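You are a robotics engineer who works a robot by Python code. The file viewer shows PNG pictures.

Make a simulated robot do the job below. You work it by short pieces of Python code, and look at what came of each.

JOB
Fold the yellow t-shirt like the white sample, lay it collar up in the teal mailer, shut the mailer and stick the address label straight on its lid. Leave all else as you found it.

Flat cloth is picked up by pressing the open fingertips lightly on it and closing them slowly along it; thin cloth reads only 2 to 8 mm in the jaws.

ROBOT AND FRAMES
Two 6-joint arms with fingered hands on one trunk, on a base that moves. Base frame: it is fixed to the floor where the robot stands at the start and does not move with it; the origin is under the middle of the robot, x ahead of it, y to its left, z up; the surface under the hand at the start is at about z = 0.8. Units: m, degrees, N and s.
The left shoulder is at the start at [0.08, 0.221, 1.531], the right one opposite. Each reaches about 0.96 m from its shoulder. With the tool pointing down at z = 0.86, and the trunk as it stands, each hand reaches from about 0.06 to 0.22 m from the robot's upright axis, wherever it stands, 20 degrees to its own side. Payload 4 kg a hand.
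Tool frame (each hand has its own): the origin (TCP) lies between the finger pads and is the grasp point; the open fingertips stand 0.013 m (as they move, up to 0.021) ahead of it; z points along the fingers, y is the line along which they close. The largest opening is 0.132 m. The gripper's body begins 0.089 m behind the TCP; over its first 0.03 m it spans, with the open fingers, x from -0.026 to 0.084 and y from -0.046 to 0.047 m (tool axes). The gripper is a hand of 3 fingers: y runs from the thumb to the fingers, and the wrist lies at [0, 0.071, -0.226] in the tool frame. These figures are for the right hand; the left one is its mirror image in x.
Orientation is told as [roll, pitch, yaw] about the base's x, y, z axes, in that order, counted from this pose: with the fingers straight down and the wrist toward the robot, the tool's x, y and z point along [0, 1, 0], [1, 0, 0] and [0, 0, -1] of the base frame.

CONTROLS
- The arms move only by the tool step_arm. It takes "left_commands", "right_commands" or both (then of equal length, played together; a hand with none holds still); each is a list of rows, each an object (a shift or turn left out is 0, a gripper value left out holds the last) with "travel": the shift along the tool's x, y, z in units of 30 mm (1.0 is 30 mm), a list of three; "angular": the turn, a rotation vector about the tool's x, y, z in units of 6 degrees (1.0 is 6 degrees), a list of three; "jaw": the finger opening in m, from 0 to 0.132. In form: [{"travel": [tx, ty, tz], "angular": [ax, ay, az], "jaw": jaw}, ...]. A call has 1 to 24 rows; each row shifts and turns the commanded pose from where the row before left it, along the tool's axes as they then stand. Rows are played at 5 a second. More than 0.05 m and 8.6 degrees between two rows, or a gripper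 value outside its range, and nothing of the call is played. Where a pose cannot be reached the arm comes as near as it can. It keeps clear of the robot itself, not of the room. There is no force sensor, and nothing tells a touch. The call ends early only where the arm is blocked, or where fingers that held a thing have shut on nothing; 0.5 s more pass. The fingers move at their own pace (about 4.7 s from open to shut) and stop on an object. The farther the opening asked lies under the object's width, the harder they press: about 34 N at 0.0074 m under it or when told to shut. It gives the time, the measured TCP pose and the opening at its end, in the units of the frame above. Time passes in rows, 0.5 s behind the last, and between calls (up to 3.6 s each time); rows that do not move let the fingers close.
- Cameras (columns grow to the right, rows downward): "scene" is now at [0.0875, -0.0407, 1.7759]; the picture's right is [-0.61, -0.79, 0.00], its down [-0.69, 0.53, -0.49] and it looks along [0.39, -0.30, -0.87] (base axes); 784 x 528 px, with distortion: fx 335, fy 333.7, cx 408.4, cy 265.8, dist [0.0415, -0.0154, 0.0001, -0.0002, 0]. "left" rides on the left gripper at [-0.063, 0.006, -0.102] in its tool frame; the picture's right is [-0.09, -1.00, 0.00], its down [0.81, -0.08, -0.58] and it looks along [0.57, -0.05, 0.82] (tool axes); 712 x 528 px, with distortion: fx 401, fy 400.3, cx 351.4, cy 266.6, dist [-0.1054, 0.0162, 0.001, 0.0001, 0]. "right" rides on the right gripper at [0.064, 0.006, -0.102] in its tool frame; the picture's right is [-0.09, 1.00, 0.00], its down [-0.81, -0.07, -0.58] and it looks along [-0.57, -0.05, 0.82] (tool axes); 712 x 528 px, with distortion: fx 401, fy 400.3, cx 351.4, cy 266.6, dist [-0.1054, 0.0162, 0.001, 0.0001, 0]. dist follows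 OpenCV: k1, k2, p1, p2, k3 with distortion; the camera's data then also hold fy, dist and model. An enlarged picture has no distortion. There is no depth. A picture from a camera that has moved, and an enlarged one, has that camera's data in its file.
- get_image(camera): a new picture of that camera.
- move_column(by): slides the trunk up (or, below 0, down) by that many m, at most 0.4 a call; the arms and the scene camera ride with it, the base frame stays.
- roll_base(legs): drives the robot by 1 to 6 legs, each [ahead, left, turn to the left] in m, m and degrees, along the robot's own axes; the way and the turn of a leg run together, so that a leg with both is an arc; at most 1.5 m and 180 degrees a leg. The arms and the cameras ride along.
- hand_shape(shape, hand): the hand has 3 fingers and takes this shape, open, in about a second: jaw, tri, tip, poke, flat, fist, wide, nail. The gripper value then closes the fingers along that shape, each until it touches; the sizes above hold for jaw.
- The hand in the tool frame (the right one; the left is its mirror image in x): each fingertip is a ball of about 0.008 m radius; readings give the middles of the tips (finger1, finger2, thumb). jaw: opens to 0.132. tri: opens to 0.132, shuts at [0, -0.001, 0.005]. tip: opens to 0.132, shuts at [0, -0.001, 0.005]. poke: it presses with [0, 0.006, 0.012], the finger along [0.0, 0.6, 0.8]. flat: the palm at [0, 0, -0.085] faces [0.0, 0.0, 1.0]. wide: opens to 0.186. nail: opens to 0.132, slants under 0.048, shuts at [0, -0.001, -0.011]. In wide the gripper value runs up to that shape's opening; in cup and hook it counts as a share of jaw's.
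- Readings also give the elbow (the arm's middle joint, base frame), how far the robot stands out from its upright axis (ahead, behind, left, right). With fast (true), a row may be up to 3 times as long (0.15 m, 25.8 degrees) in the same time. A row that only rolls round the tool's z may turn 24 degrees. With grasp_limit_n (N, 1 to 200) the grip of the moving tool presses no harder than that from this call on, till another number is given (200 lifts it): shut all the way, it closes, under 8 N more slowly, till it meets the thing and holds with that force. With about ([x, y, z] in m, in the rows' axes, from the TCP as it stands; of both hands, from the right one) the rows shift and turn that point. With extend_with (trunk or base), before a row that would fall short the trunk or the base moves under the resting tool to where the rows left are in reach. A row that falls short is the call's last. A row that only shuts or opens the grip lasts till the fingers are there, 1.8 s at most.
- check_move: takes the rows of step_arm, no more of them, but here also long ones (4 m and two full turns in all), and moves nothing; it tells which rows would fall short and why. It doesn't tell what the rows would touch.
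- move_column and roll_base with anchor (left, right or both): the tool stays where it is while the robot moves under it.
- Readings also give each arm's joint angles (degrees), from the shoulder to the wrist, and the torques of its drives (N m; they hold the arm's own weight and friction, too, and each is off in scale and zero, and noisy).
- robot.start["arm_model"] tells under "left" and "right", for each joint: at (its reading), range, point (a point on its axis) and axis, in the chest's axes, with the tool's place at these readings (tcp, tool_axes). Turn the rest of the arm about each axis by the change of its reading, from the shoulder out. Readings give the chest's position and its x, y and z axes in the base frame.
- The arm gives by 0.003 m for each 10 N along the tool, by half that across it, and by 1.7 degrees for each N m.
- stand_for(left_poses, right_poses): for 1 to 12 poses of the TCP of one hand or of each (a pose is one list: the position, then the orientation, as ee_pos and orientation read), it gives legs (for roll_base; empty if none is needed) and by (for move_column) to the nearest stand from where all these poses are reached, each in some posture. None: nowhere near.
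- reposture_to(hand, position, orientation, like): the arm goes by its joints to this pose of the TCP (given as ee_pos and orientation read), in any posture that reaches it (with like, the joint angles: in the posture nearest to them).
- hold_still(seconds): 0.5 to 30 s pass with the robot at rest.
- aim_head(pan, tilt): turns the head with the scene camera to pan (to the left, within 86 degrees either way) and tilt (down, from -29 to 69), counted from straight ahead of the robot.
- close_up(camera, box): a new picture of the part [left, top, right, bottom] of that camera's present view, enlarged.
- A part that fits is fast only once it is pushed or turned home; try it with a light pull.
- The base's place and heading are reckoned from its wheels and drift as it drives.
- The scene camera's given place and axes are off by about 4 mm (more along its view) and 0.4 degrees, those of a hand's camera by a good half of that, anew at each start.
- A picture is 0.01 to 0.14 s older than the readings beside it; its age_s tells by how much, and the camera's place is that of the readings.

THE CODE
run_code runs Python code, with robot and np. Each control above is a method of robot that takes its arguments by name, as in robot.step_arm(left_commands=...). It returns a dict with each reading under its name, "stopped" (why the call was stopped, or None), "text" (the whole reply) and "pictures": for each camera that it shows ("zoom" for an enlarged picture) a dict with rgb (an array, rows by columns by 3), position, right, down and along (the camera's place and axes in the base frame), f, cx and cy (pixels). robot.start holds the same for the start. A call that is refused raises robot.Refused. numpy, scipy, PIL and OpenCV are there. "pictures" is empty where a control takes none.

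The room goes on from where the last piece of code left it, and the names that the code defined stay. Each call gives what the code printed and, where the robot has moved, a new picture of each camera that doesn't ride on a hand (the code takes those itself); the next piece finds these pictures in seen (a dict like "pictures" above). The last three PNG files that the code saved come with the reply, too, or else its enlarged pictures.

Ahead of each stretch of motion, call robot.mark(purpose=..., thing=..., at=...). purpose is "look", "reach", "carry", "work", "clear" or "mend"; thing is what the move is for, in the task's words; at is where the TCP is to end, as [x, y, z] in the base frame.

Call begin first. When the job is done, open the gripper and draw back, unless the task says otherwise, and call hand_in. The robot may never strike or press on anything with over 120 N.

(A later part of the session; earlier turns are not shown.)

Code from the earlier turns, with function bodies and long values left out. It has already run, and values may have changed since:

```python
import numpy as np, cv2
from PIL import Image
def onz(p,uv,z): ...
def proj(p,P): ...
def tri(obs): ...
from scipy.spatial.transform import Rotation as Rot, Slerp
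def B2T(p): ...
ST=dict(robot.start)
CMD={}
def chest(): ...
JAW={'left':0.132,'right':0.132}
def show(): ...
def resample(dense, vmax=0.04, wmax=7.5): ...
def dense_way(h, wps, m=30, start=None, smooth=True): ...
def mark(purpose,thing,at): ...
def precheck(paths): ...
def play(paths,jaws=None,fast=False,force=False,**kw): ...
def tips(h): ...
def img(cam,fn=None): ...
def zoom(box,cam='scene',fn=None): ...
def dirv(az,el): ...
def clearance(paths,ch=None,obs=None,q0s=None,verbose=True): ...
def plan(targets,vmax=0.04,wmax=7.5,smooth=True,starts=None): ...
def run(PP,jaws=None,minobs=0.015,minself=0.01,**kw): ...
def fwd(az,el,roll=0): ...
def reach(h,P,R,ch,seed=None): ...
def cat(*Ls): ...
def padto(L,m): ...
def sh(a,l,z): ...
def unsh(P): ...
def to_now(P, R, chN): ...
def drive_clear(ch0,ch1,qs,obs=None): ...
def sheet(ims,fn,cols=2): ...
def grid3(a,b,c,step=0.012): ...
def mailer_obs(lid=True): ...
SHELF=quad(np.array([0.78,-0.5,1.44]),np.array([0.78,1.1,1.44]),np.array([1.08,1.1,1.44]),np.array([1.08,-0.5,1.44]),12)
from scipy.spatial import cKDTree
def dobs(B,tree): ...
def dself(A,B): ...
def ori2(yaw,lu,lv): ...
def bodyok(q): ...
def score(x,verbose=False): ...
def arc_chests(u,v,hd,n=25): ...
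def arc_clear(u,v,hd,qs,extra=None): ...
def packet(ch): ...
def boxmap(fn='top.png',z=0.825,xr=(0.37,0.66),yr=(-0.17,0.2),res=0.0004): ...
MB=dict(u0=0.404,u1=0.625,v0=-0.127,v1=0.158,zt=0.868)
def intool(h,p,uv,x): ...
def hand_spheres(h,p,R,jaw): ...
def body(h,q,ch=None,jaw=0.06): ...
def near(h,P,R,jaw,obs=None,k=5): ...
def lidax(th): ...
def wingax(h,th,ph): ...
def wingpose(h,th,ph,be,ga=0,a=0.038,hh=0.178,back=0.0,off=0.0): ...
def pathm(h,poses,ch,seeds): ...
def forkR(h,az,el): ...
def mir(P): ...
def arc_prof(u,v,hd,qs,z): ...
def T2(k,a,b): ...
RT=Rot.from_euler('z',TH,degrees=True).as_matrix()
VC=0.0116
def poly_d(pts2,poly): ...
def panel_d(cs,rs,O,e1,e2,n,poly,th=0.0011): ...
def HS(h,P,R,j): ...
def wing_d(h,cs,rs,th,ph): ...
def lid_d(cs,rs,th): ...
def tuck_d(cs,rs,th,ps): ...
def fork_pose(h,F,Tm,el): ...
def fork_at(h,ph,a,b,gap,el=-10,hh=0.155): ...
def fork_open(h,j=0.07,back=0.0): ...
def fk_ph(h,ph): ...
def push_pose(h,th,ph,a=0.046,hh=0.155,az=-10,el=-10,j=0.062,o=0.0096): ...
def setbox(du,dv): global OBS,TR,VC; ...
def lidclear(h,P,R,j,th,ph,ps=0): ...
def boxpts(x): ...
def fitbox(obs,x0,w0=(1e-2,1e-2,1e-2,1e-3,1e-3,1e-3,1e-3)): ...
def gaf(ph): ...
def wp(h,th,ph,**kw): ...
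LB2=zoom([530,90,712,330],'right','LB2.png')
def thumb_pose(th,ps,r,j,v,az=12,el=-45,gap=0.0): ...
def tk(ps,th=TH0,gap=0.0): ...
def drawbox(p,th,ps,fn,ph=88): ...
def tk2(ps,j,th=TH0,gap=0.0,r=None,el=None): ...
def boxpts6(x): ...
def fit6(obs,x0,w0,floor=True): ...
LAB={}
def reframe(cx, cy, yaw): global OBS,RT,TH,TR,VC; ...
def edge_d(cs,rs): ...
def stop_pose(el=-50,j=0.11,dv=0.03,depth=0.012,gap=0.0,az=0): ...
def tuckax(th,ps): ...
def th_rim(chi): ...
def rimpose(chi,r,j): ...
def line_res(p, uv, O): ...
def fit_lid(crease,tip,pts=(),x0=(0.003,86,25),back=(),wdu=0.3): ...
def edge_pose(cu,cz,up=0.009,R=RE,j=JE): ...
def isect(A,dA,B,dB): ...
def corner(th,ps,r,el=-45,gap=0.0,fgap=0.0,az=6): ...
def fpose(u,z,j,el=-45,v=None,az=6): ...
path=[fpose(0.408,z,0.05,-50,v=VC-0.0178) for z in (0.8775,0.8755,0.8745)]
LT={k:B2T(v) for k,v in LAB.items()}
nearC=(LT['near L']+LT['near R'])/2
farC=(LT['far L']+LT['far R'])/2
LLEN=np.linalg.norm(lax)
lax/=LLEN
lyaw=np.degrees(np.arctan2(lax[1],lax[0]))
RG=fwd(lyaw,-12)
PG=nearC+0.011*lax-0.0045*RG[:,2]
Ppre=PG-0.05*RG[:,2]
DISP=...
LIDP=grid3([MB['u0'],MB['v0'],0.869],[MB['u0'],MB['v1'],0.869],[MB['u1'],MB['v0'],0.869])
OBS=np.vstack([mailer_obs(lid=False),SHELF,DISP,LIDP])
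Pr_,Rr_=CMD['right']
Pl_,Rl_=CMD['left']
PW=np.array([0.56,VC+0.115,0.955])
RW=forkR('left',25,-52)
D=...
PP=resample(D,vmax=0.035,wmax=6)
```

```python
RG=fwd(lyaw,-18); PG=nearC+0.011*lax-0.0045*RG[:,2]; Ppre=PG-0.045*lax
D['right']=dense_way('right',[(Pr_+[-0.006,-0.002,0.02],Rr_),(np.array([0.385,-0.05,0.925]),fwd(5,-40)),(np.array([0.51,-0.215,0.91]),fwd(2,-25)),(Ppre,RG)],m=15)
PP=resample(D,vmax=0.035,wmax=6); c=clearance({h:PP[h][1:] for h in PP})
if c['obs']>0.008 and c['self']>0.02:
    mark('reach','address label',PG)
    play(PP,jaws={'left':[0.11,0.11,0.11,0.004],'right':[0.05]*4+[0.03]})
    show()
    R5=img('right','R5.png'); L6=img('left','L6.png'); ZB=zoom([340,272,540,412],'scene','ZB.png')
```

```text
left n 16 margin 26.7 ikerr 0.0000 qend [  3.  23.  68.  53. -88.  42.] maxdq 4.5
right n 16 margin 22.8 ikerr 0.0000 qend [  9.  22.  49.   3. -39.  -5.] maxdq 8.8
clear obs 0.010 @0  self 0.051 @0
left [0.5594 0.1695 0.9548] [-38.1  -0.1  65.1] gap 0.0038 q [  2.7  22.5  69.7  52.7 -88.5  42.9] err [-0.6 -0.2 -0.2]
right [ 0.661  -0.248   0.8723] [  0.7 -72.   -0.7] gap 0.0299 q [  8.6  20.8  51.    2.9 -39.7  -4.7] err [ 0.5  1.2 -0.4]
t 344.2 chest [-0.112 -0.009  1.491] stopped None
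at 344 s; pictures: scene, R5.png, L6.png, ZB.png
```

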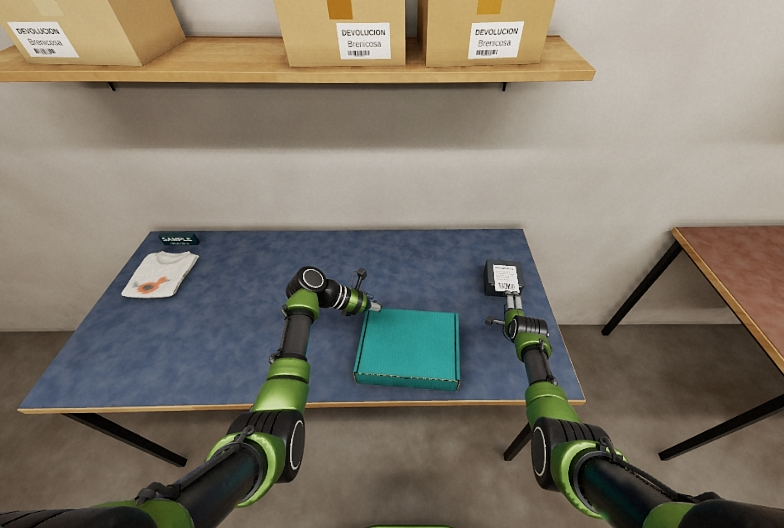

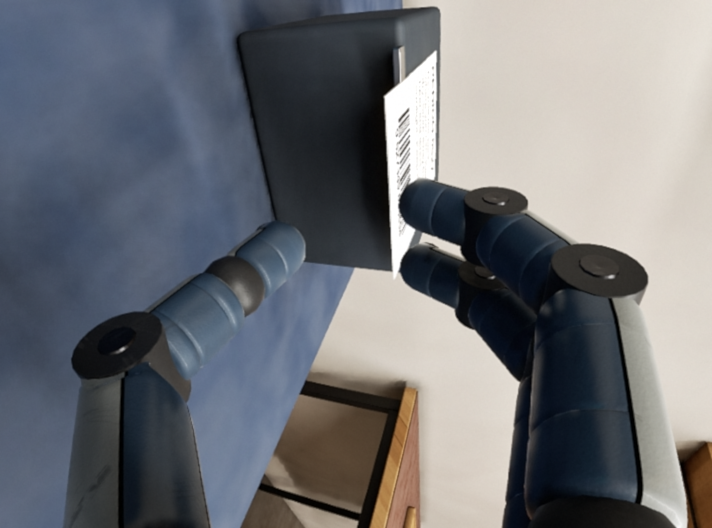

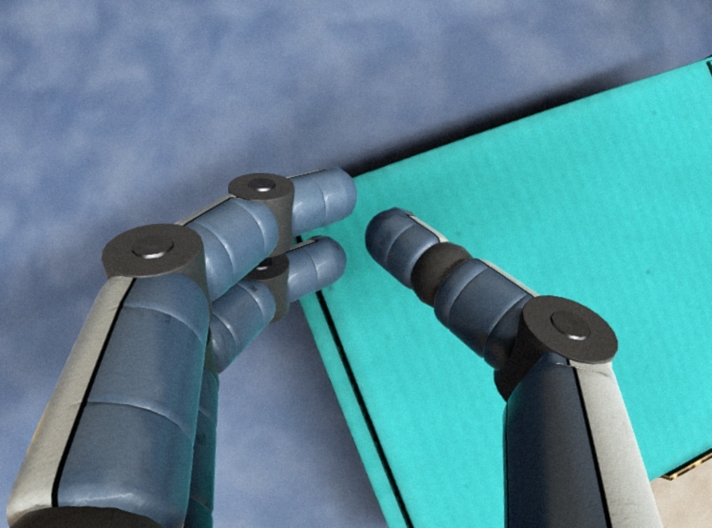

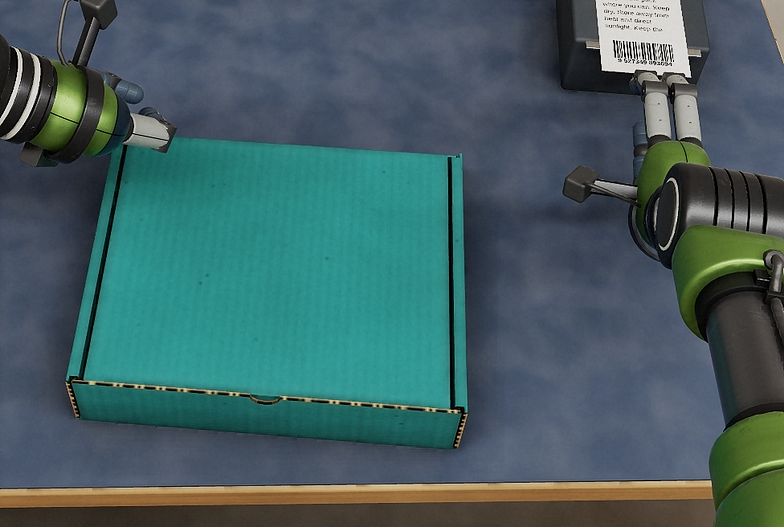

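```python
for k,q in [('near L',(384,95)),('near R',(393,280)),('far L',(437,51)),('bar L',(399,47))]:
    print(k,np.round(proj(R5,LT[k])[0],1),q)
ZR=zoom([330,30,480,300],'right','ZR.png')
```

```text
near L [375.8  90.6] (384, 95)
near R [386.7 277.2] (393, 280)
far L [430.5  47.8] (437, 51)
bar L [388.8  43. ] (399, 47)
at 344 s; pictures: ZR.png
```

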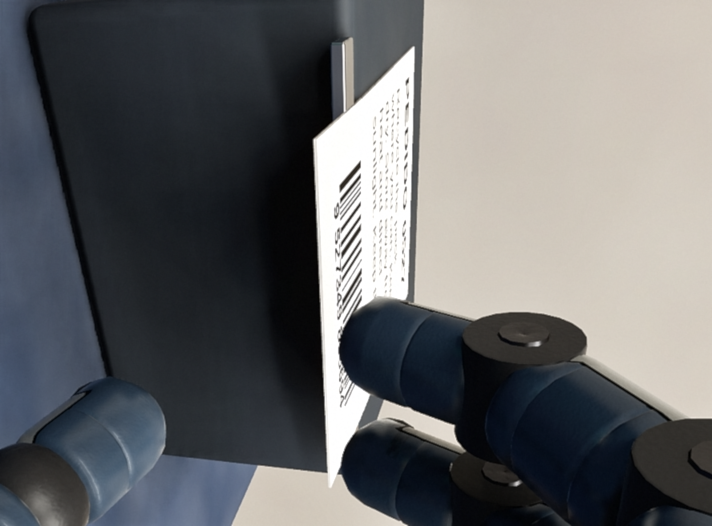

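```python
def conv(p,THold):
    Rk=RT.T@Rot.from_euler('z',THold,degrees=True).as_matrix(); q=dict(p)
    for k in('position','right','down','along'): q[k]=Rk@p[k]
    return q
LB2n=conv(LB2,-24.9)
for k,a,b in [('near L',(314,139),(363,366)),('near R',(331,489),(569,479)),('far L',(414,46),(496,107)),('bar L',(344,41),(361,291))]:
    X,e=tri([(ZR,a),(LB2n,b)]); print(k,np.round(X,4),e); LT[k]=X
print(onz(LB2n,(692,208),LT['far L'][2]))
```

```text
near L [ 0.6971 -0.212   0.8748] [array([-1.5, -4.5]), array([2.2, 1.1])]
near R [ 0.6967 -0.2862  0.8754] [array([-0.4, -2.3]), array([1.2, 1.4])]
far L [ 0.8103 -0.2126  0.8758] [array([-0.8, -2.8]), array([2.3, 0.7])]
bar L [ 0.7213 -0.2002  0.875 ] [array([-1.7, -5.2]), array([2.7, 1. ])]
[ 0.80957951 -0.28682299  0.87581953]
at 344 s; pictures: none, as the robot has not moved
```

```python
nearC=(LT['near L']+LT['near R'])/2; lyaw=-0.35; lax=dirv(lyaw,0)
RG=fwd(lyaw,-18); PG=nearC+0.012*lax-0.0045*RG[:,2]+[0,-0.001,0]
PP=plan({'right':[(PG,RG)]},vmax=0.014)
mark('reach','address label',PG)
n=len(PP['right'])
run({'right':PP['right']+[(PG,RG)]*2},jaws={'right':[0.03]*(n-2)+[0.022]*2+[0.0]*2},minobs=0.002,grasp_limit_n=6)
show(); print(ST['right_fingertips'])
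R5=img('right','R5.png'); ZS=zoom([475,250,545,310],'scene','ZS.png')
```

```text
right n 6 margin 28.4 ikerr 0.0000 qend [  8.  33.  30.   3. -32.  -4.] maxdq 6.0
clear obs 0.019 @3  self 0.299 @0
left [0.5594 0.1696 0.9547] [-38.1  -0.1  65.1] gap 0.0041 q [  2.7  22.5  69.7  52.7 -88.5  42.9] err [-0.6 -0.1 -0.3]
right [ 0.7056 -0.2491  0.8756] [  0.6 -72.1  -0.7] gap 0.0 q [  8.4  32.4  32.2   3.2 -32.4  -5.1] err [ 0.9  1.  -0.9]
t 347.4 chest [-0.111 -0.009  1.491] stopped None
[[0.0123, 0.0085, 0.005], [-0.0116, 0.0082, 0.0058], [-0.0002, -0.0071, 0.0042]]
at 347 s; pictures: scene, R5.png, ZS.png
```

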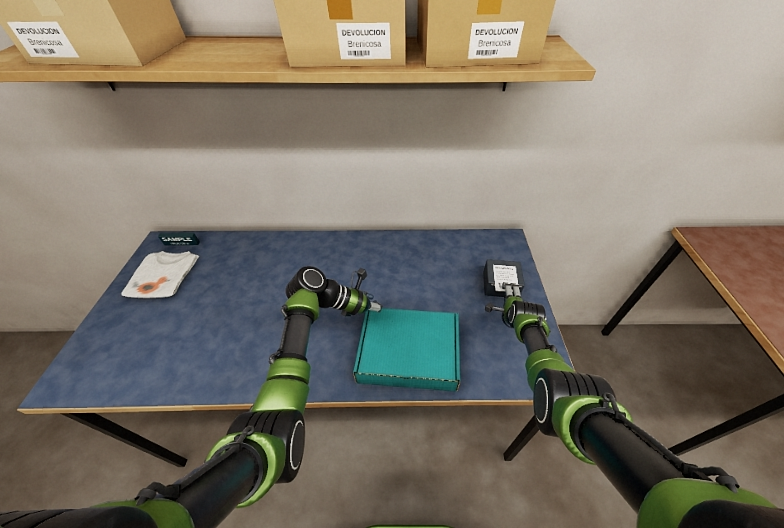

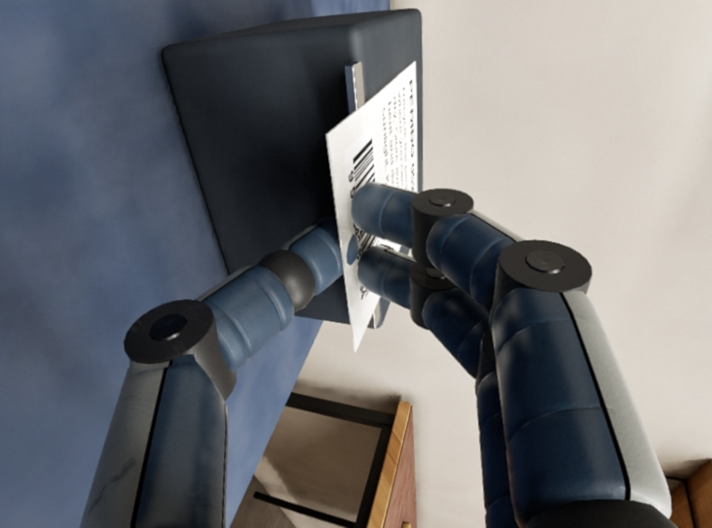

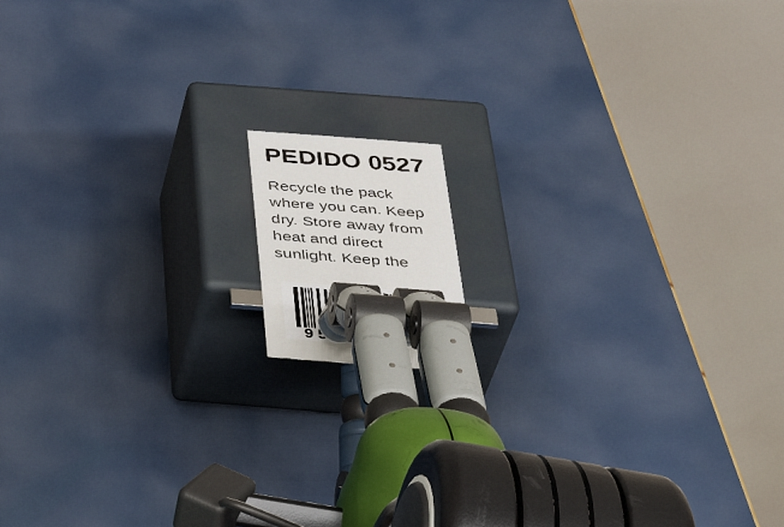

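```python
P1=PG+[-0.025,0,0.008]
mark('work','address label',P1)
PP=plan({'right':[(P1,RG)]},vmax=0.006)
run(PP,minobs=0.002,grasp_limit_n=10)
show(); print(ST['right_fingertips'],ST['right_joint torques'])
R5=img('right','R5.png'); ZS=zoom([475,250,545,310],'scene','ZS.png')
```

```text
right n 6 margin 31.0 ikerr 0.0000 qend [  9.  25.  47.   2. -40.  -4.] maxdq 3.7
clear obs 0.012 @0  self 0.299 @5
left [0.559  0.1695 0.9549] [-38.1  -0.1  65.1] gap 0.0041 q [  2.7  22.5  69.7  52.7 -88.5  42.9] err [-1.  -0.2 -0.1]
right [ 0.6794 -0.2492  0.8847] [  0.7 -72.   -0.8] gap 0.0 q [  8.6  23.8  48.5   2.8 -40.2  -4.7] err [-0.2  1.   0.2]
t 349.1 chest [-0.112 -0.009  1.491] stopped None
[[0.0123, 0.0085, 0.005], [-0.0117, 0.0068, 0.0046], [-0.0001, -0.0045, 0.0031]] [0.14, 17.29, 0.94, 3.98, 0.05, 0.9, 0.27]
at 349 s; pictures: scene, R5.png, ZS.png
```

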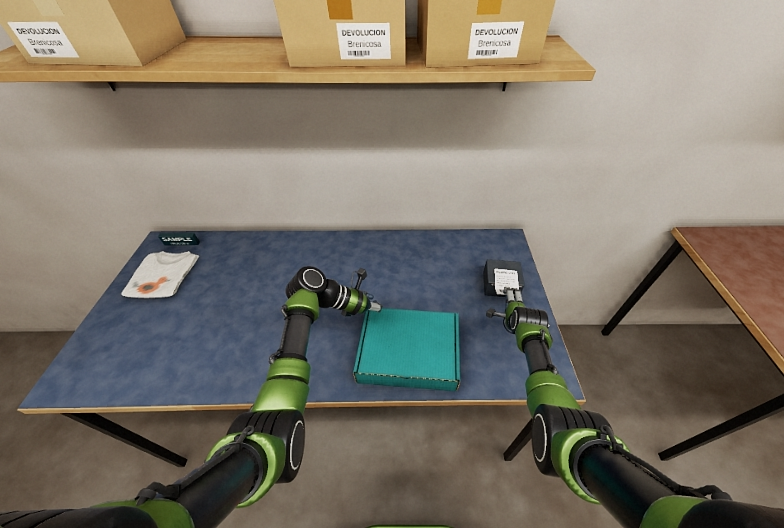

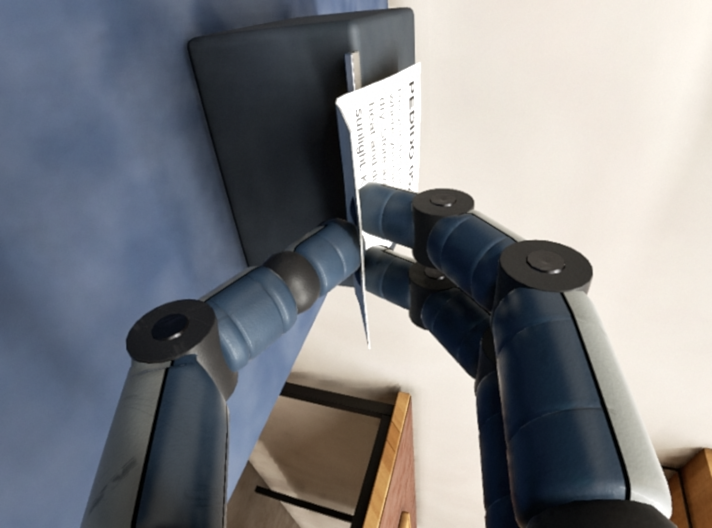

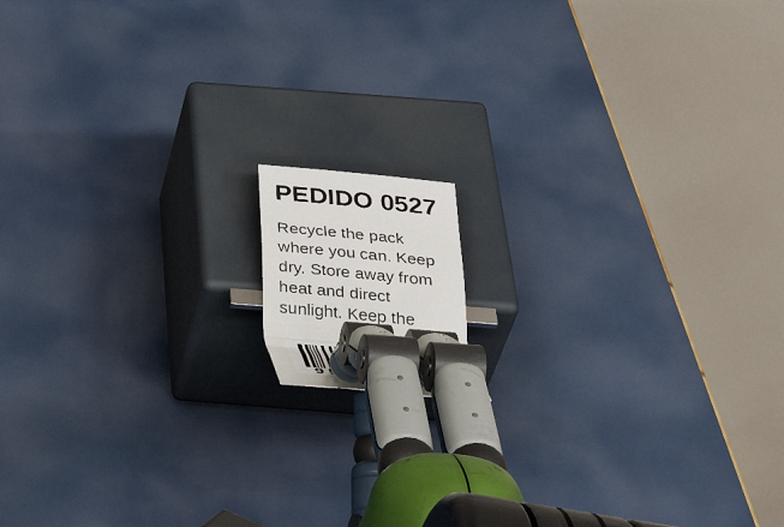

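```python
Pm=np.array([0.475,VC-0.02,0.985]); Rm=fwd(0,-24)
mark('carry','address label',Pm)
PP=plan({'right':[(np.array([0.645,-0.249,0.925]),RG),(np.array([0.575,-0.19,0.975]),fwd(0,-20)),(Pm,Rm)]},vmax=0.025)
run(PP,minobs=0.002,grasp_limit_n=6)
show(); print(ST['right_fingertips'])
R5=img('right','R5.png'); L6=img('left','L6.png'); ZB=zoom([340,262,540,402],'scene','ZB.png')
```

```text
right n 19 margin 35.2 ikerr 0.0000 qend [-34.   4.  96. -16. -80.  39.] maxdq 8.1
clear obs 0.040 @0  self 0.077 @18
left [0.5596 0.1709 0.9547] [-38.1  -0.1  65.1] gap 0.0041 q [  2.8  22.6  69.4  52.7 -88.5  42.8] err [-0.4  1.1 -0.3]
right [0.475  0.0361 0.985 ] [  0.2 -66.1  -0.4] gap 0.0 q [-34.3   3.3  96.8 -16.6 -79.8  39.9] err [ 0.   1.4 -0. ]
t 353.8 chest [-0.112 -0.008  1.491] stopped None
[[0.0123, 0.0066, 0.0044], [-0.0122, 0.0056, 0.0047], [-0.0001, -0.0066, 0.0029]]
at 354 s; pictures: scene, R5.png, L6.png, ZB.png
```

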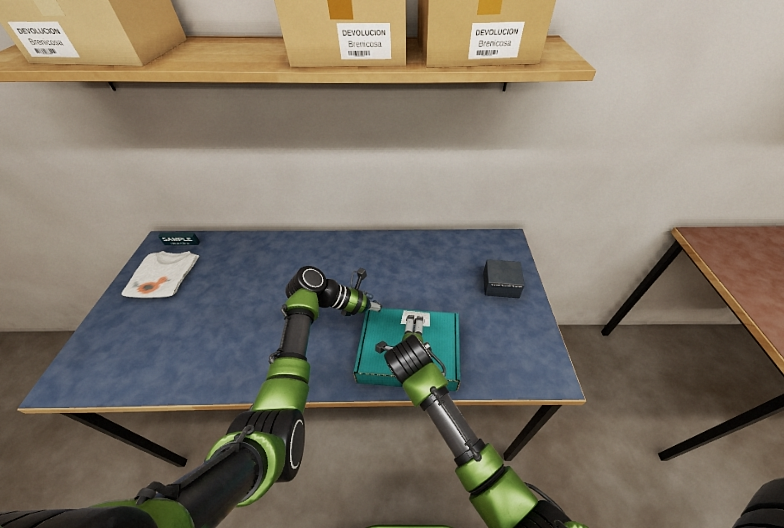

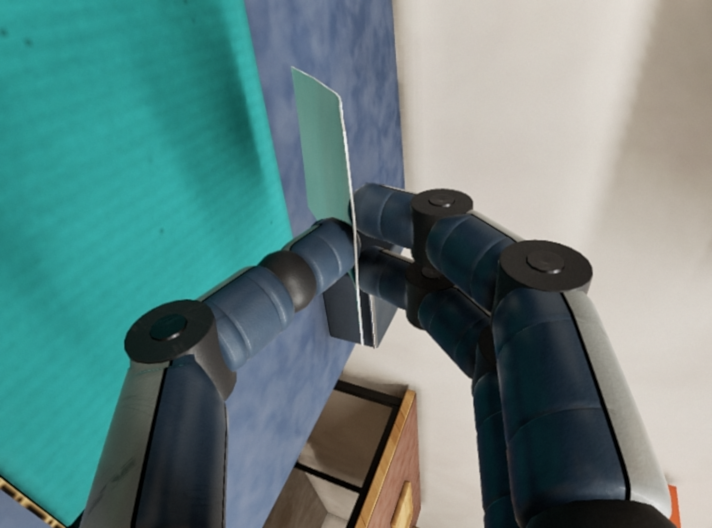

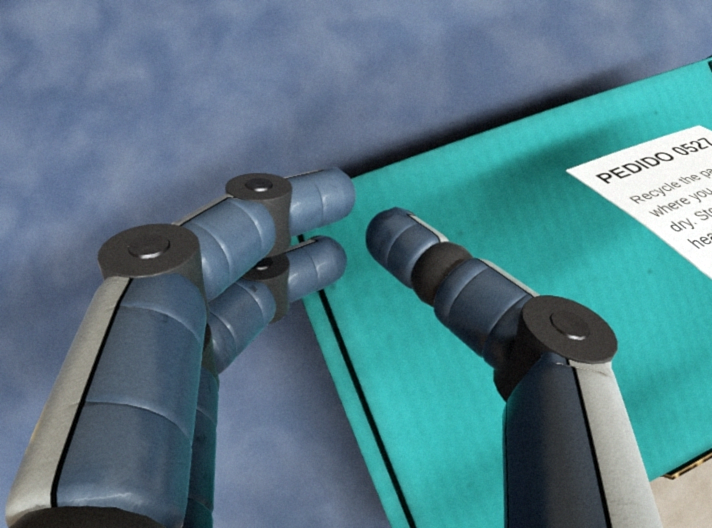

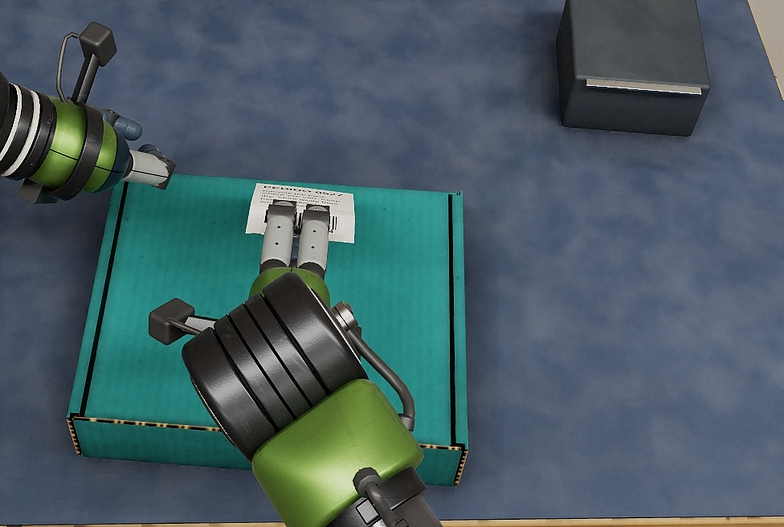

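```python
ZS=zoom([395,303,437,333],'scene','ZS.png'); ZL=zoom([540,100,712,290],'left','ZL.png'); ZR=zoom([250,50,420,360],'right','ZR.png')
ZB=zoom([345,302,470,396],'scene')
```

```text
at 354 s; pictures: ZS.png, ZL.png, ZR.png
```

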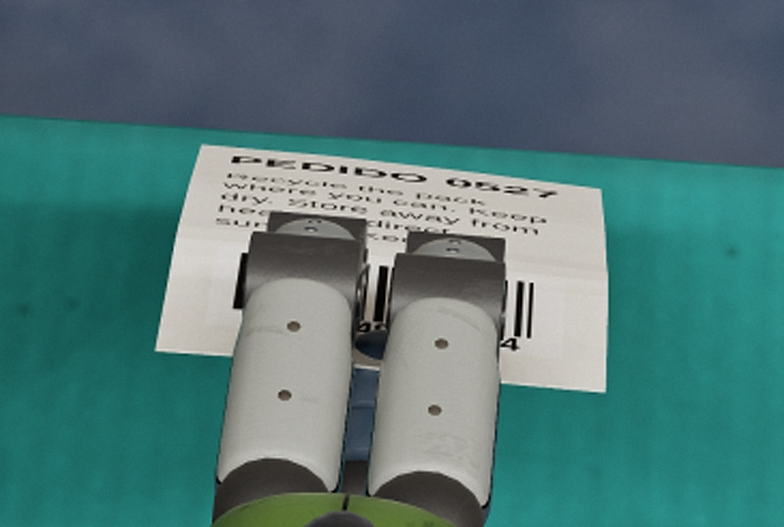

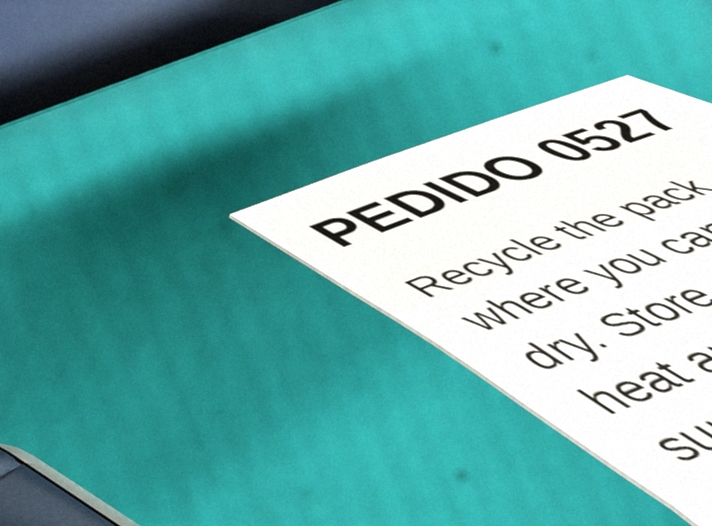

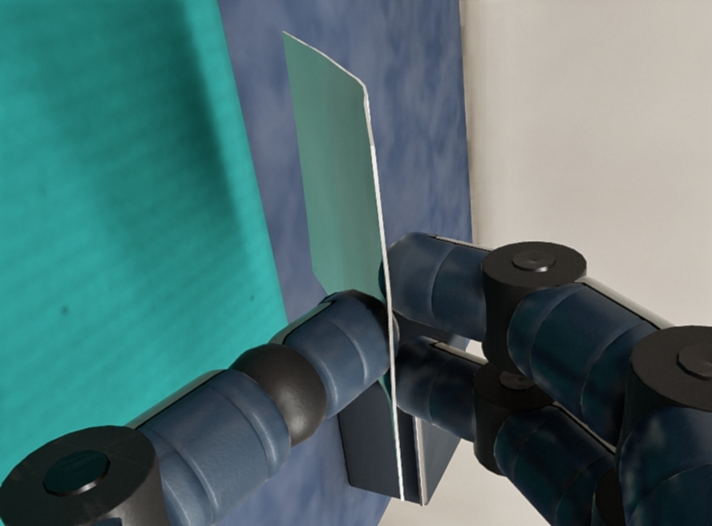

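```python
LC={}
for k,obs in [('far L',[(ZS,(202,144)),(ZL,(230,215)),(ZR,(283,32))]),('far R',[(ZS,(601,189)),(ZL,(628,75)),(ZR,(313,272))]),('near L',[(ZS,(156,351)),(ZR,(373,146))]),('near R',[(ZS,(605,393)),(ZR,(402,499))])]:
    X,e=tri(obs); LC[k]=X; print(k,np.round(X,4),e)
for a,b in(('far L','far R'),('near L','near R')):
    d=LC[a]-LC[b]; print(a,'yaw %.2f roll %.2f len %.4f'%(np.degrees(np.arctan2(-d[0],d[1])),np.degrees(np.arctan2(d[2],d[1])),np.linalg.norm(d)))
d=(LC['far L']+LC['far R']-LC['near L']-LC['near R'])/2; print(d,np.degrees(np.arctan2(d[1],d[0])),np.degrees(np.arctan2(d[2],d[0])),np.linalg.norm(d))
for p,a,b in[(ZS,(0,116),(784,167)),(ZL,(0,126),(345,0)),(L6,(365,175),(700,61)),(ZR,(219,0),(287,320))]:
    A,B=onz(p,a,0.869),onz(p,b,0.869); print(np.round(A,4),np.round(B,4),'yaw %.2f'%np.degrees(np.arctan2(-(A-B)[0],(A-B)[1])))
Image.fromarray(ZB['rgb']).save('ZB.png')
```

```text
far L [0.5595 0.0747 0.9218] [array([6.9, 2.9]), array([-6.5,  5.2]), array([ 4. , -2.5])]
far R [ 0.5584 -0.0001  0.9194] [array([3.3, 2.3]), array([-13.1,   8.3]), array([5.3, 0.8])]
near L [0.4718 0.0727 0.9887] [array([4. , 3.3]), array([ 2.5, -5.8])]
near R [ 0.4727 -0.0022  0.9863] [array([0.7, 1.7]), array([ 1., -1.])]
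far L yaw -0.90 roll 1.82 len 0.0749
near L yaw 0.68 roll 1.84 len 0.0750
[ 0.08670861  0.00207862 -0.06689602] 1.373258348630486 -37.65032152902947 0.10953437733060824
[0.5987 0.122  0.869 ] [ 0.6016 -0.0358  0.869 ] yaw 1.06
[0.5988 0.0766 0.869 ] [ 0.5993 -0.0073  0.869 ] yaw 0.37
[0.5977 0.1437 0.869 ] [ 0.6    -0.0845  0.869 ] yaw 0.57
[0.6024 0.0787 0.869 ] [ 0.6031 -0.053   0.869 ] yaw 0.31
at 354 s; pictures: ZB.png
```

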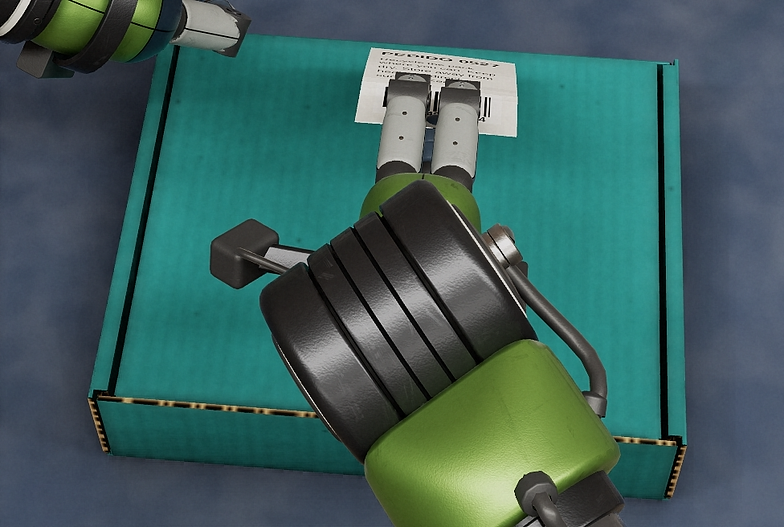

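```python
cr={k:onz(ZB,q,0.868) for k,q in [('Rback',(679,59)),('Rfront',(687,447)),('Lfront',(88,398))]}; print(cr)
ctr=(cr['Rback']+cr['Lfront'])/2; e=cr['Lfront']-cr['Rfront']; f=cr['Rback']-cr['Rfront']; print(ctr,np.degrees(np.arctan2(-e[0],e[1])),np.degrees(np.arctan2(f[1],f[0])))
BYAW=0.6
w=(LC['far L']-LC['far R']+LC['near L']-LC['near R']); w/=np.linalg.norm(w)
Rcur=CMD['right'][1]; wt=Rcur.T@w; print(wt)
Rfix=Rot.align_vectors([[1,0,0]],[wt])[0].as_matrix()
def RL(el): return fwd(BYAW,el)@Rfix
print(RL(-42)@wt)
CU,CV=0.4925,ctr[1]
ul=dirv(BYAW,0)
def lay(dist,z,el):
    # pinch centre 'dist' before the far edge's place, at height z
    R=RL(el); p=np.array([CU,CV-0.0013,0])+(0.0565-dist)*ul; p[2]=z; return p-0.004*R[:,2],R
for el in(-38,-42,-46):
    P,R=lay(0.098,0.886,el); cs,rs=HS('right',P,R,-0.003); m=(cs[:,0]>0.375); print(el,np.round(P,4),'lowest',np.round((cs[:,2]-rs)[m].min(),4),np.round((cs[:,2]-rs)[27:],3))
qB,_=reach('right',*lay(0.098,0.886,-42),chest(),seed=np.array([-25,10,100,0,-100,20.])); BR=body('right',qB,None,0.02)
for yaw in(60,75,90):
  for lu,lv in((8,-25),(15,-25),(15,-15),(22,-25),(15,0),(25,0)):
    R=ori2(yaw,lu,lv); P=np.array([0.527,CV,0.883]); q,m=reach('left',P,R,chest(),seed=np.array([0,25,65,50,-80,60.])); BL=body('left',q,None,0.004)
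    print(yaw,lu,lv,np.round(q),round(m),'self %.3f'%(np.linalg.norm(BL[0][:,None]-BR[0][None],axis=2)-BL[1][:,None]-BR[1][None]).min())
```

```text
{'Rback': array([ 0.60543036, -0.09039557,  0.868     ]), 'Rfront': array([ 0.38316135, -0.09400515,  0.868     ]), 'Lfront': array([0.37941725, 0.19616677, 0.868     ])}
[0.49242381 0.0528856  0.868     ] 0.7392500072862446 0.9303842210746611
[ 0.99948884  0.029932   -0.01123055]
[-0.01047178  0.99994517 -0.        ]
-38 [0.4478 0.0512 0.8885] lowest 0.8705 [0.911 0.897 0.884 0.871 0.873 0.873 0.873 0.873 0.872 0.872 0.872]
-42 [0.448  0.0512 0.8887] lowest 0.8722 [0.917 0.903 0.889 0.875 0.877 0.877 0.876 0.875 0.874 0.873 0.872]
-46 [0.4482 0.0512 0.8889] lowest 0.8725 [0.923 0.909 0.894 0.88  0.881 0.88  0.878 0.877 0.875 0.874 0.872]
60 8 -25 [ -7.  52.   4.  57. -84.  32.] -99 self 0.014
60 15 -25 [ -7.  37.  33.  58. -87.  39.] 28 self 0.012
60 15 -15 [-10.  34.  43.  49. -85.  49.] 30 self 0.014
60 22 -25 [ -7.  30.  45.  58. -84.  38.] 31 self 0.006
60 15 0 [-16.  33.  48.  35. -83.  61.] 32 self 0.005
60 25 0 [-17.  25.  60.  33. -78.  59.] 37 self -0.007
75 8 -25 [ -6.  43.  21.  64. -82.  49.] 19 self 0.031
75 15 -25 [ -6.  33.  39.  64. -82.  51.] 33 self 0.024
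75 15 -15 [-10.  30.  49.  54. -79.  61.] 36 self 0.023
75 22 -25 [ -6.  27.  48.  65. -79.  48.] 36 self 0.016
75 15 0 [-16.  29.  54.  38. -76.  73.] 39 self 0.002
75 25 0 [-16.  22.  64.  38. -70.  69.] 45 self -0.006
90 8 -25 [ -6.  35.  35.  68. -77.  66.] 33 self 0.038
90 15 -25 [ -6.  29.  46.  69. -74.  63.] 41 self 0.027
90 15 -15 [-10.  26.  54.  58. -71.  73.] 44 self 0.022
90 22 -25 [ -6.  24.  52.  71. -71.  59.] 44 self 0.016
90 15 0 [-16.  26.  59.  40. -68.  85.] 47 self 0.000
90 25 0 [-16.  19.  67.  41. -61.  79.] 54 self -0.008
at 354 s; pictures: none, as the robot has not moved
```

```python
BYAW=0.7; ul=dirv(BYAW,0); CU=0.4924
RP=ori2(90+BYAW,5,-22); PPre=np.array([0.530,CV+0.07,0.922])
tgt=lay(0.080,0.939,-24)
mark('carry','address label',lay(0.099,0.887,-42)[0])
PP=plan({'right':[tgt],'left':[(PPre,RP)]},vmax=0.015,wmax=5)
run(PP,minobs=0.004)
show()
R5=img('right','R5.png'); L6=img('left','L6.png'); ZS=zoom([385,310,435,350],'scene','ZS.png')
```

```text
left n 10 margin 26.2 ikerr 0.0000 qend [  0.  34.  46.  62. -87.  75.] maxdq 4.4
right n 10 margin 35.6 ikerr 0.0000 qend [-37.   4.  88. -19. -74.  43.] maxdq 1.0
clear obs 0.036 @9  self 0.052 @8
left [0.5295 0.1234 0.921 ] [-4.8 22.1 89.9] gap 0.0041 q [  0.2  33.1  47.4  62.4 -86.9  75.8] err [-0.5  0.5 -1. ]
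right [0.4656 0.0518 0.9401] [ -3.9 -66.    4.4] gap 0.0 q [-37.    4.   88.6 -18.9 -74.1  43.5] err [ 0.3  0.5 -0.5]
t 356.3 chest [-0.112 -0.008  1.491] stopped None
at 356 s; pictures: scene, R5.png, L6.png, ZS.png
```

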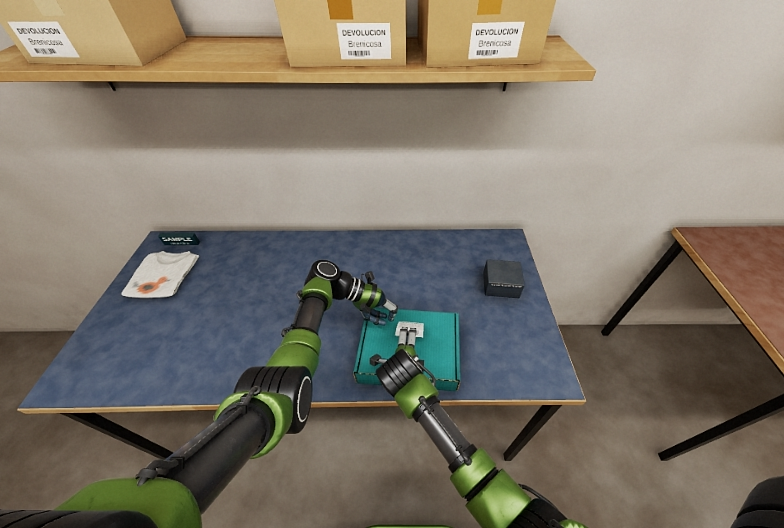

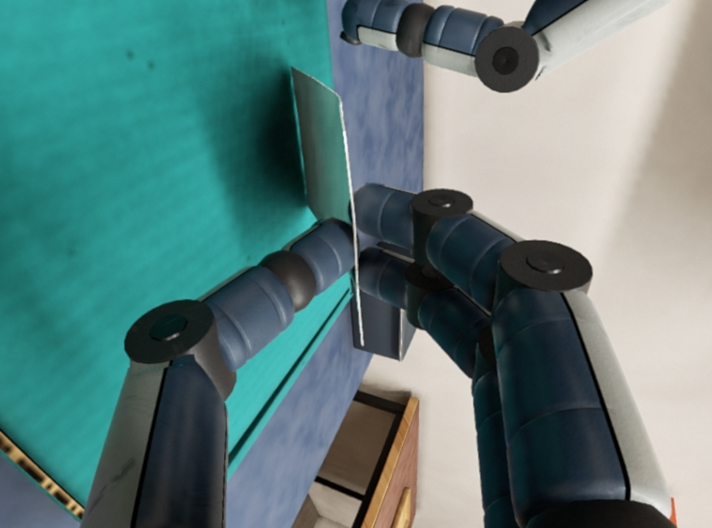

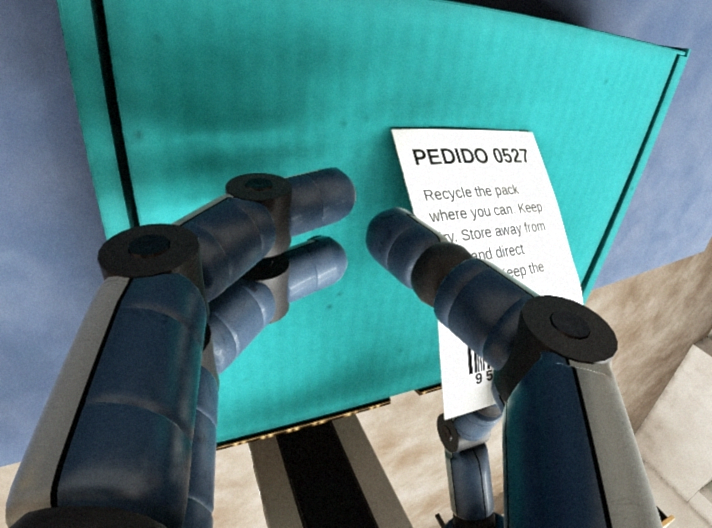

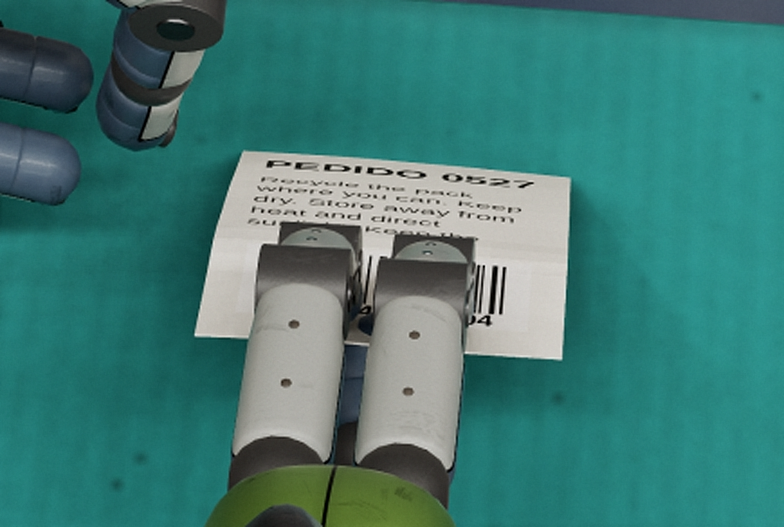

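```python
for k,obs in [('far L',[(ZS,(244,151)),(L6,(391,128)),(R5,(290,66))]),('far R',[(ZS,(571,178)),(L6,(532,132))]),('near L',[(ZS,(194,336)),(L6,(444,419)),(R5,(344,130))]),('near R',[(ZS,(562,360)),(R5,(361,346))])]:
    X,e=tri(obs); LC[k]=X; print(k,np.round(X,4),e)
def yw(A,B): return np.degrees(np.arctan2(-(A-B)[0],(A-B)[1]))
print('far edge L6',yw(onz(L6,(391,128),0.876),onz(L6,(532,132),0.876)),'back edge L6',yw(onz(L6,(520,12),0.869),onz(L6,(680,49),0.869)),'front L6',yw(onz(L6,(225,445),0.868),onz(L6,(385,400),0.868)))
print('far edge ZS',yw(onz(ZS,(244,151),0.876),onz(ZS,(571,178),0.876)),'near ZS',yw(onz(ZS,(194,336),0.943),onz(ZS,(562,360),0.943)),'back ZS',yw(onz(ZS,(410,0),0.869),onz(ZS,(784,24),0.869)))
d=(LC['far L']+LC['far R']-LC['near L']-LC['near R'])/2; print('length yaw',np.degrees(np.arctan2(d[1],d[0])), 'centre v',(LC['far L'][1]+LC['far R'][1])/2,CV)
```

```text
far L [0.5524 0.0899 0.8722] [array([ 6.9, -1.3]), array([-3.3,  1.5]), array([ 0.8, -1. ])]
far R [0.5525 0.0146 0.8743] [array([ 4.9, -6.5]), array([-3.5,  2.3])]
near L [0.4614 0.0887 0.9431] [array([3.1, 2.4]), array([-1.7, -0.4]), array([ 3.3, -1.2])]
near R [0.4636 0.0133 0.9423] [array([1. , 2.4]), array([ 1. , -1.1])]
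far edge L6 0.09649363478340896 back edge L6 0.7160974984432078 front L6 1.4490670661533134
far edge ZS 0.03296514326559308 near ZS 1.3333439729301426 back ZS 1.1167868734061503
length yaw 0.795692920295618 centre v 0.05225800307250371 0.05288559992978318
at 356 s; pictures: none, as the robot has not moved
```

```python
sq=[(0.078,0.935,-24.5),(0.081,0.930,-26),(0.085,0.923,-28.5),(0.0885,0.915,-31.5),(0.092,0.907,-34.5),(0.0945,0.899,-37.5),(0.096,0.893,-40),(0.0968,0.889,-41.5),(0.097,0.8872,-42)]
path=[lay(*s) for s in sq]
PA1=np.array([0.530,CV+0.012,0.905])
pa=plan({'left':[(PA1,RP)]},vmax=0.012)['left']
pa=[CMD['left']]*(len(path)-len(pa))+pa if len(pa)<len(path) else pa
mark('carry','address label',path[-1][0])
run({'right':path,'left':pa},minobs=0.0)
show()
R5=img('right','R5.png'); L6=img('left','L6.png'); ZS=zoom([385,315,435,355],'scene','ZS.png')
```

```text
left n 9 margin 28.5 ikerr 0.0000 qend [ -6.  35.  42.  64. -80.  75.] maxdq 1.3
right n 9 margin 29.7 ikerr 0.0000 qend [-33.   9.  81.  -6. -85.  37.] maxdq 2.2
clear obs 0.004 @8  self 0.045 @8
left [0.5294 0.0653 0.9044] [-4.9 22.  89.8] gap 0.0041 q [ -5.7  33.8  43.4  63.5 -80.2  75.3] err [-0.6  0.4 -0.6]
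right [0.4491 0.0524 0.8903] [ -2.4 -48.    3.2] gap 0.0 q [-33.6   9.1  81.9  -6.3 -85.4  37.7] err [0.2 1.3 0.4]
t 358.5 chest [-0.112 -0.009  1.491] stopped None
at 359 s; pictures: scene, R5.png, L6.png, ZS.png
```

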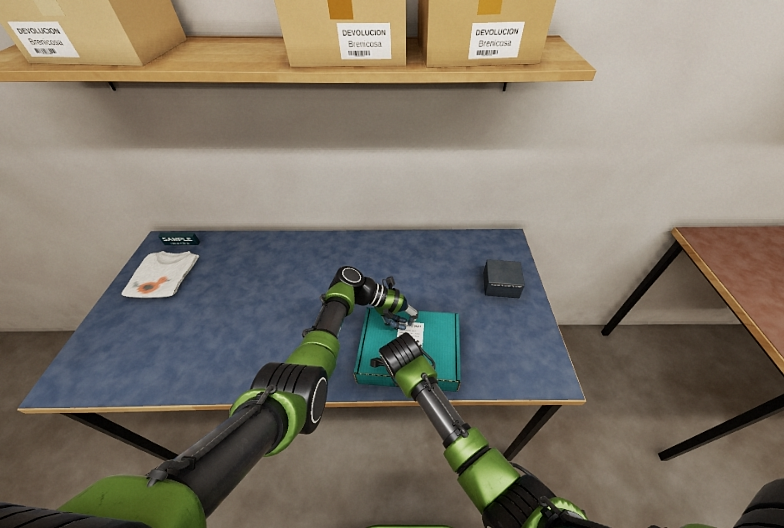

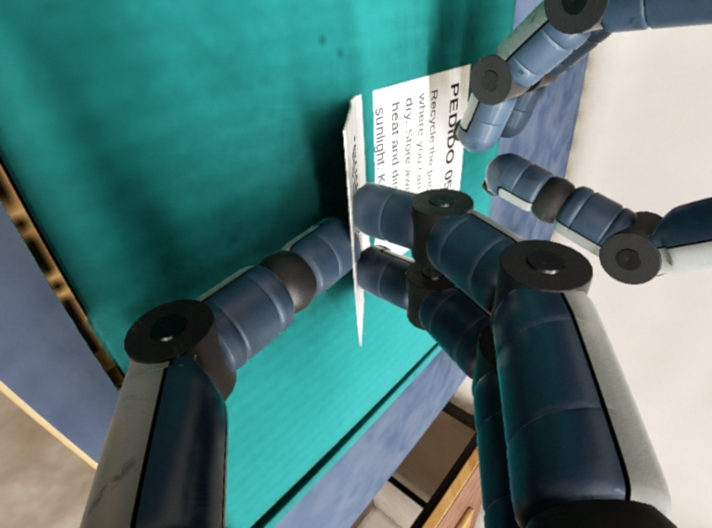

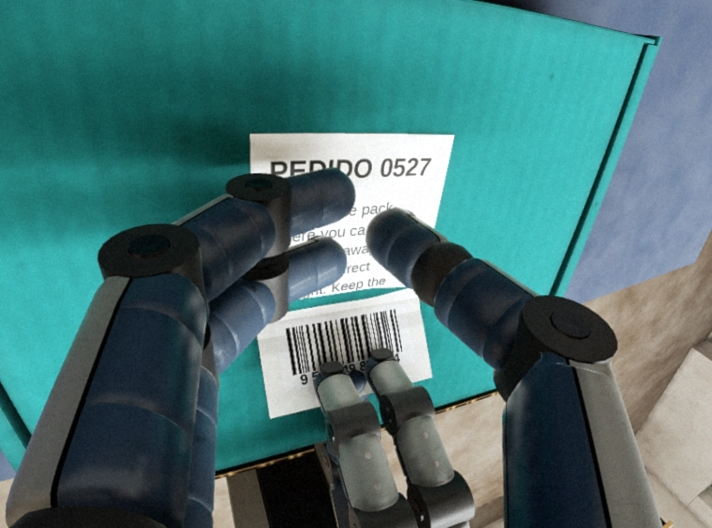

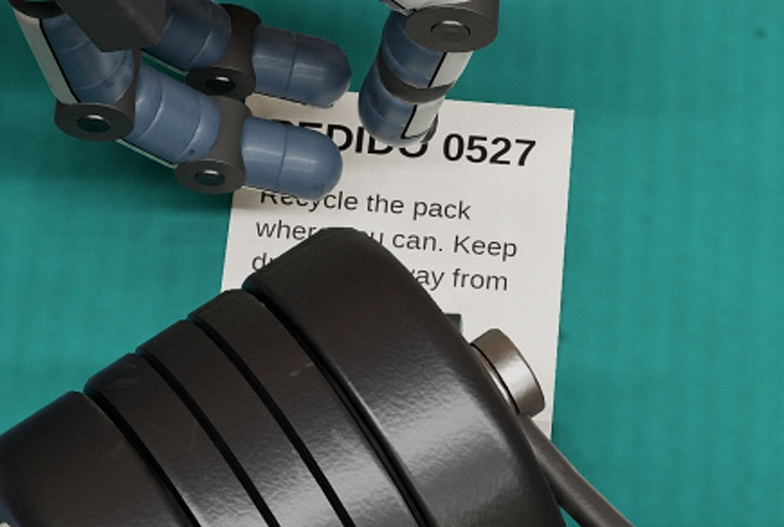

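```python
import inspect
show()
print(tips('left')); print(tips('right'))
zoom([345,302,470,396],'scene','z1.png')
img('left','l.png'); img('right','r.png')
```

```text
left [0.5294 0.0653 0.9044] [-4.9 22.  89.8] gap 0.0041 q [ -5.7  33.8  43.4  63.5 -80.2  75.3] err [-0.6  0.4 -0.6]
right [0.4491 0.0524 0.8903] [ -2.4 -48.    3.2] gap 0.0 q [-33.6   9.1  81.9  -6.3 -85.4  37.7] err [0.2 1.3 0.4]
t 358.5 chest [-0.112 -0.009  1.491] stopped None
[[0.54264846 0.07301064 0.89717852]
 [0.51804583 0.07263973 0.89498013]
 [0.52966319 0.05467616 0.90427566]]
[[0.45728957 0.06448778 0.89367131]
 [0.45814713 0.04064397 0.89194578]
 [0.4472984  0.05126664 0.88420991]]
at 359 s; pictures: z1.png, l.png, r.png
```

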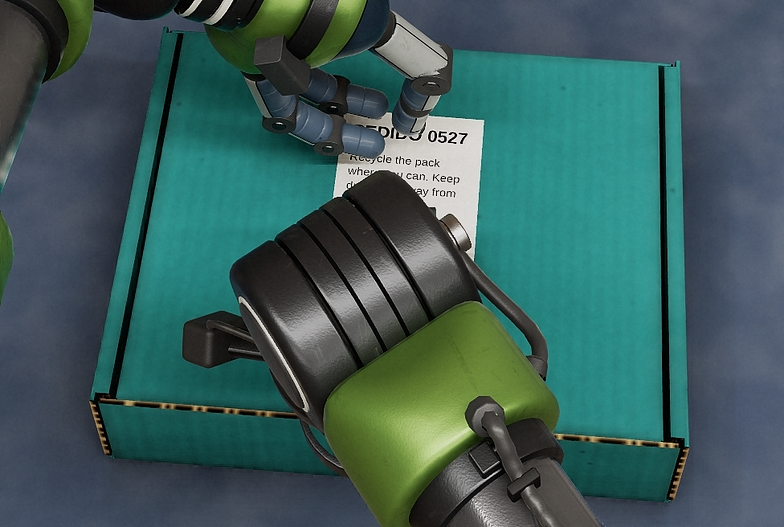

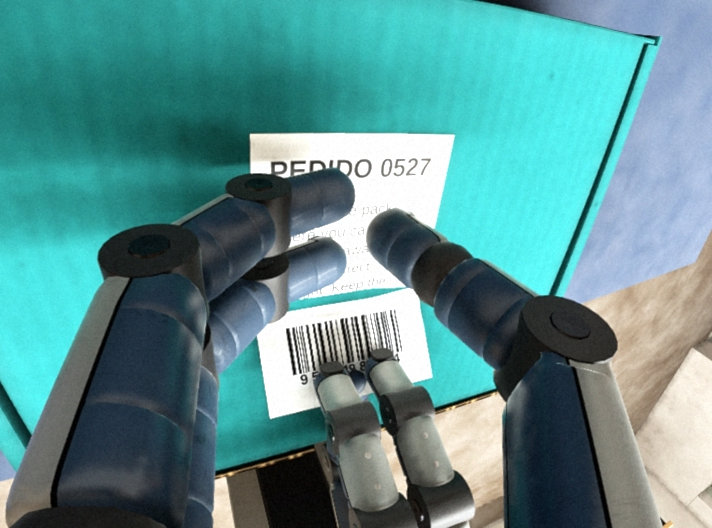

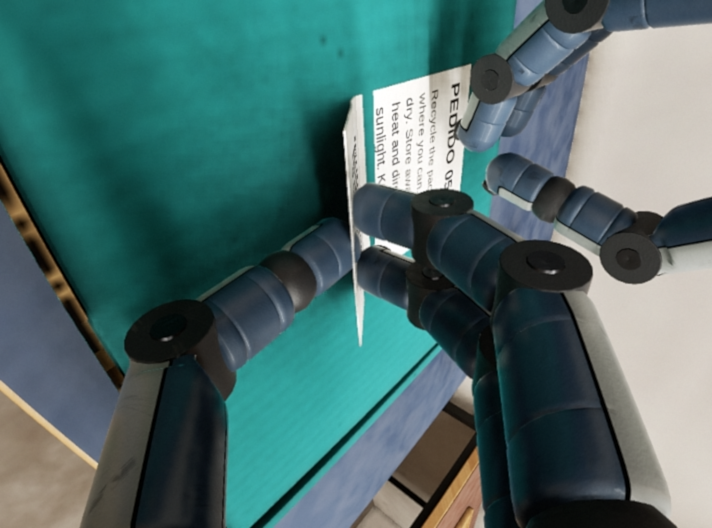

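```python
print(CMD['left'][0], CMD['right'][0], JAW)
RP2=ori2(90.7,2,-22)
tl=np.array(ST['left_fingertips'])
print((tl@RP2.T).round(4))
off=(tl@RP2.T)[:2].mean(0)
tgt=np.array([0.530,0.060,0.8705+0.008])
P2=tgt-off
print(P2)
PP=plan({'left':[(P2+[0,0,0.006],RP2),(P2,RP2)]},vmax=0.008)
print(len(PP['left']),clearance(PP),precheck(PP))
```

```text
[0.53      0.0648856 0.905    ] [0.44892985 0.05109941 0.88987585] {'left': 0.004, 'right': 0.0}
[[ 0.0129  0.0076 -0.0079]
 [-0.0118  0.0075 -0.0088]
 [ 0.0001 -0.0106 -0.0001]]
[0.5294382  0.05248273 0.88686003]
left n 4 margin 23.3 ikerr 0.0000 qend [ -7.  42.  25.  65. -77.  69.] maxdq 6.5
clear obs 0.002 @3  self 0.045 @2
4 {'obs': np.float64(0.0023113370550189288), 'self': np.float64(0.04527821972879261), 'q': {'left': array([ -6.95100368,  41.83860236,  25.34753393,  64.95885571,
       -76.62046918,  69.12227511]), 'right': array([-33.6,   9.1,  81.9,  -6.3, -85.4,  37.7])}} True
at 359 s; pictures: scene
```

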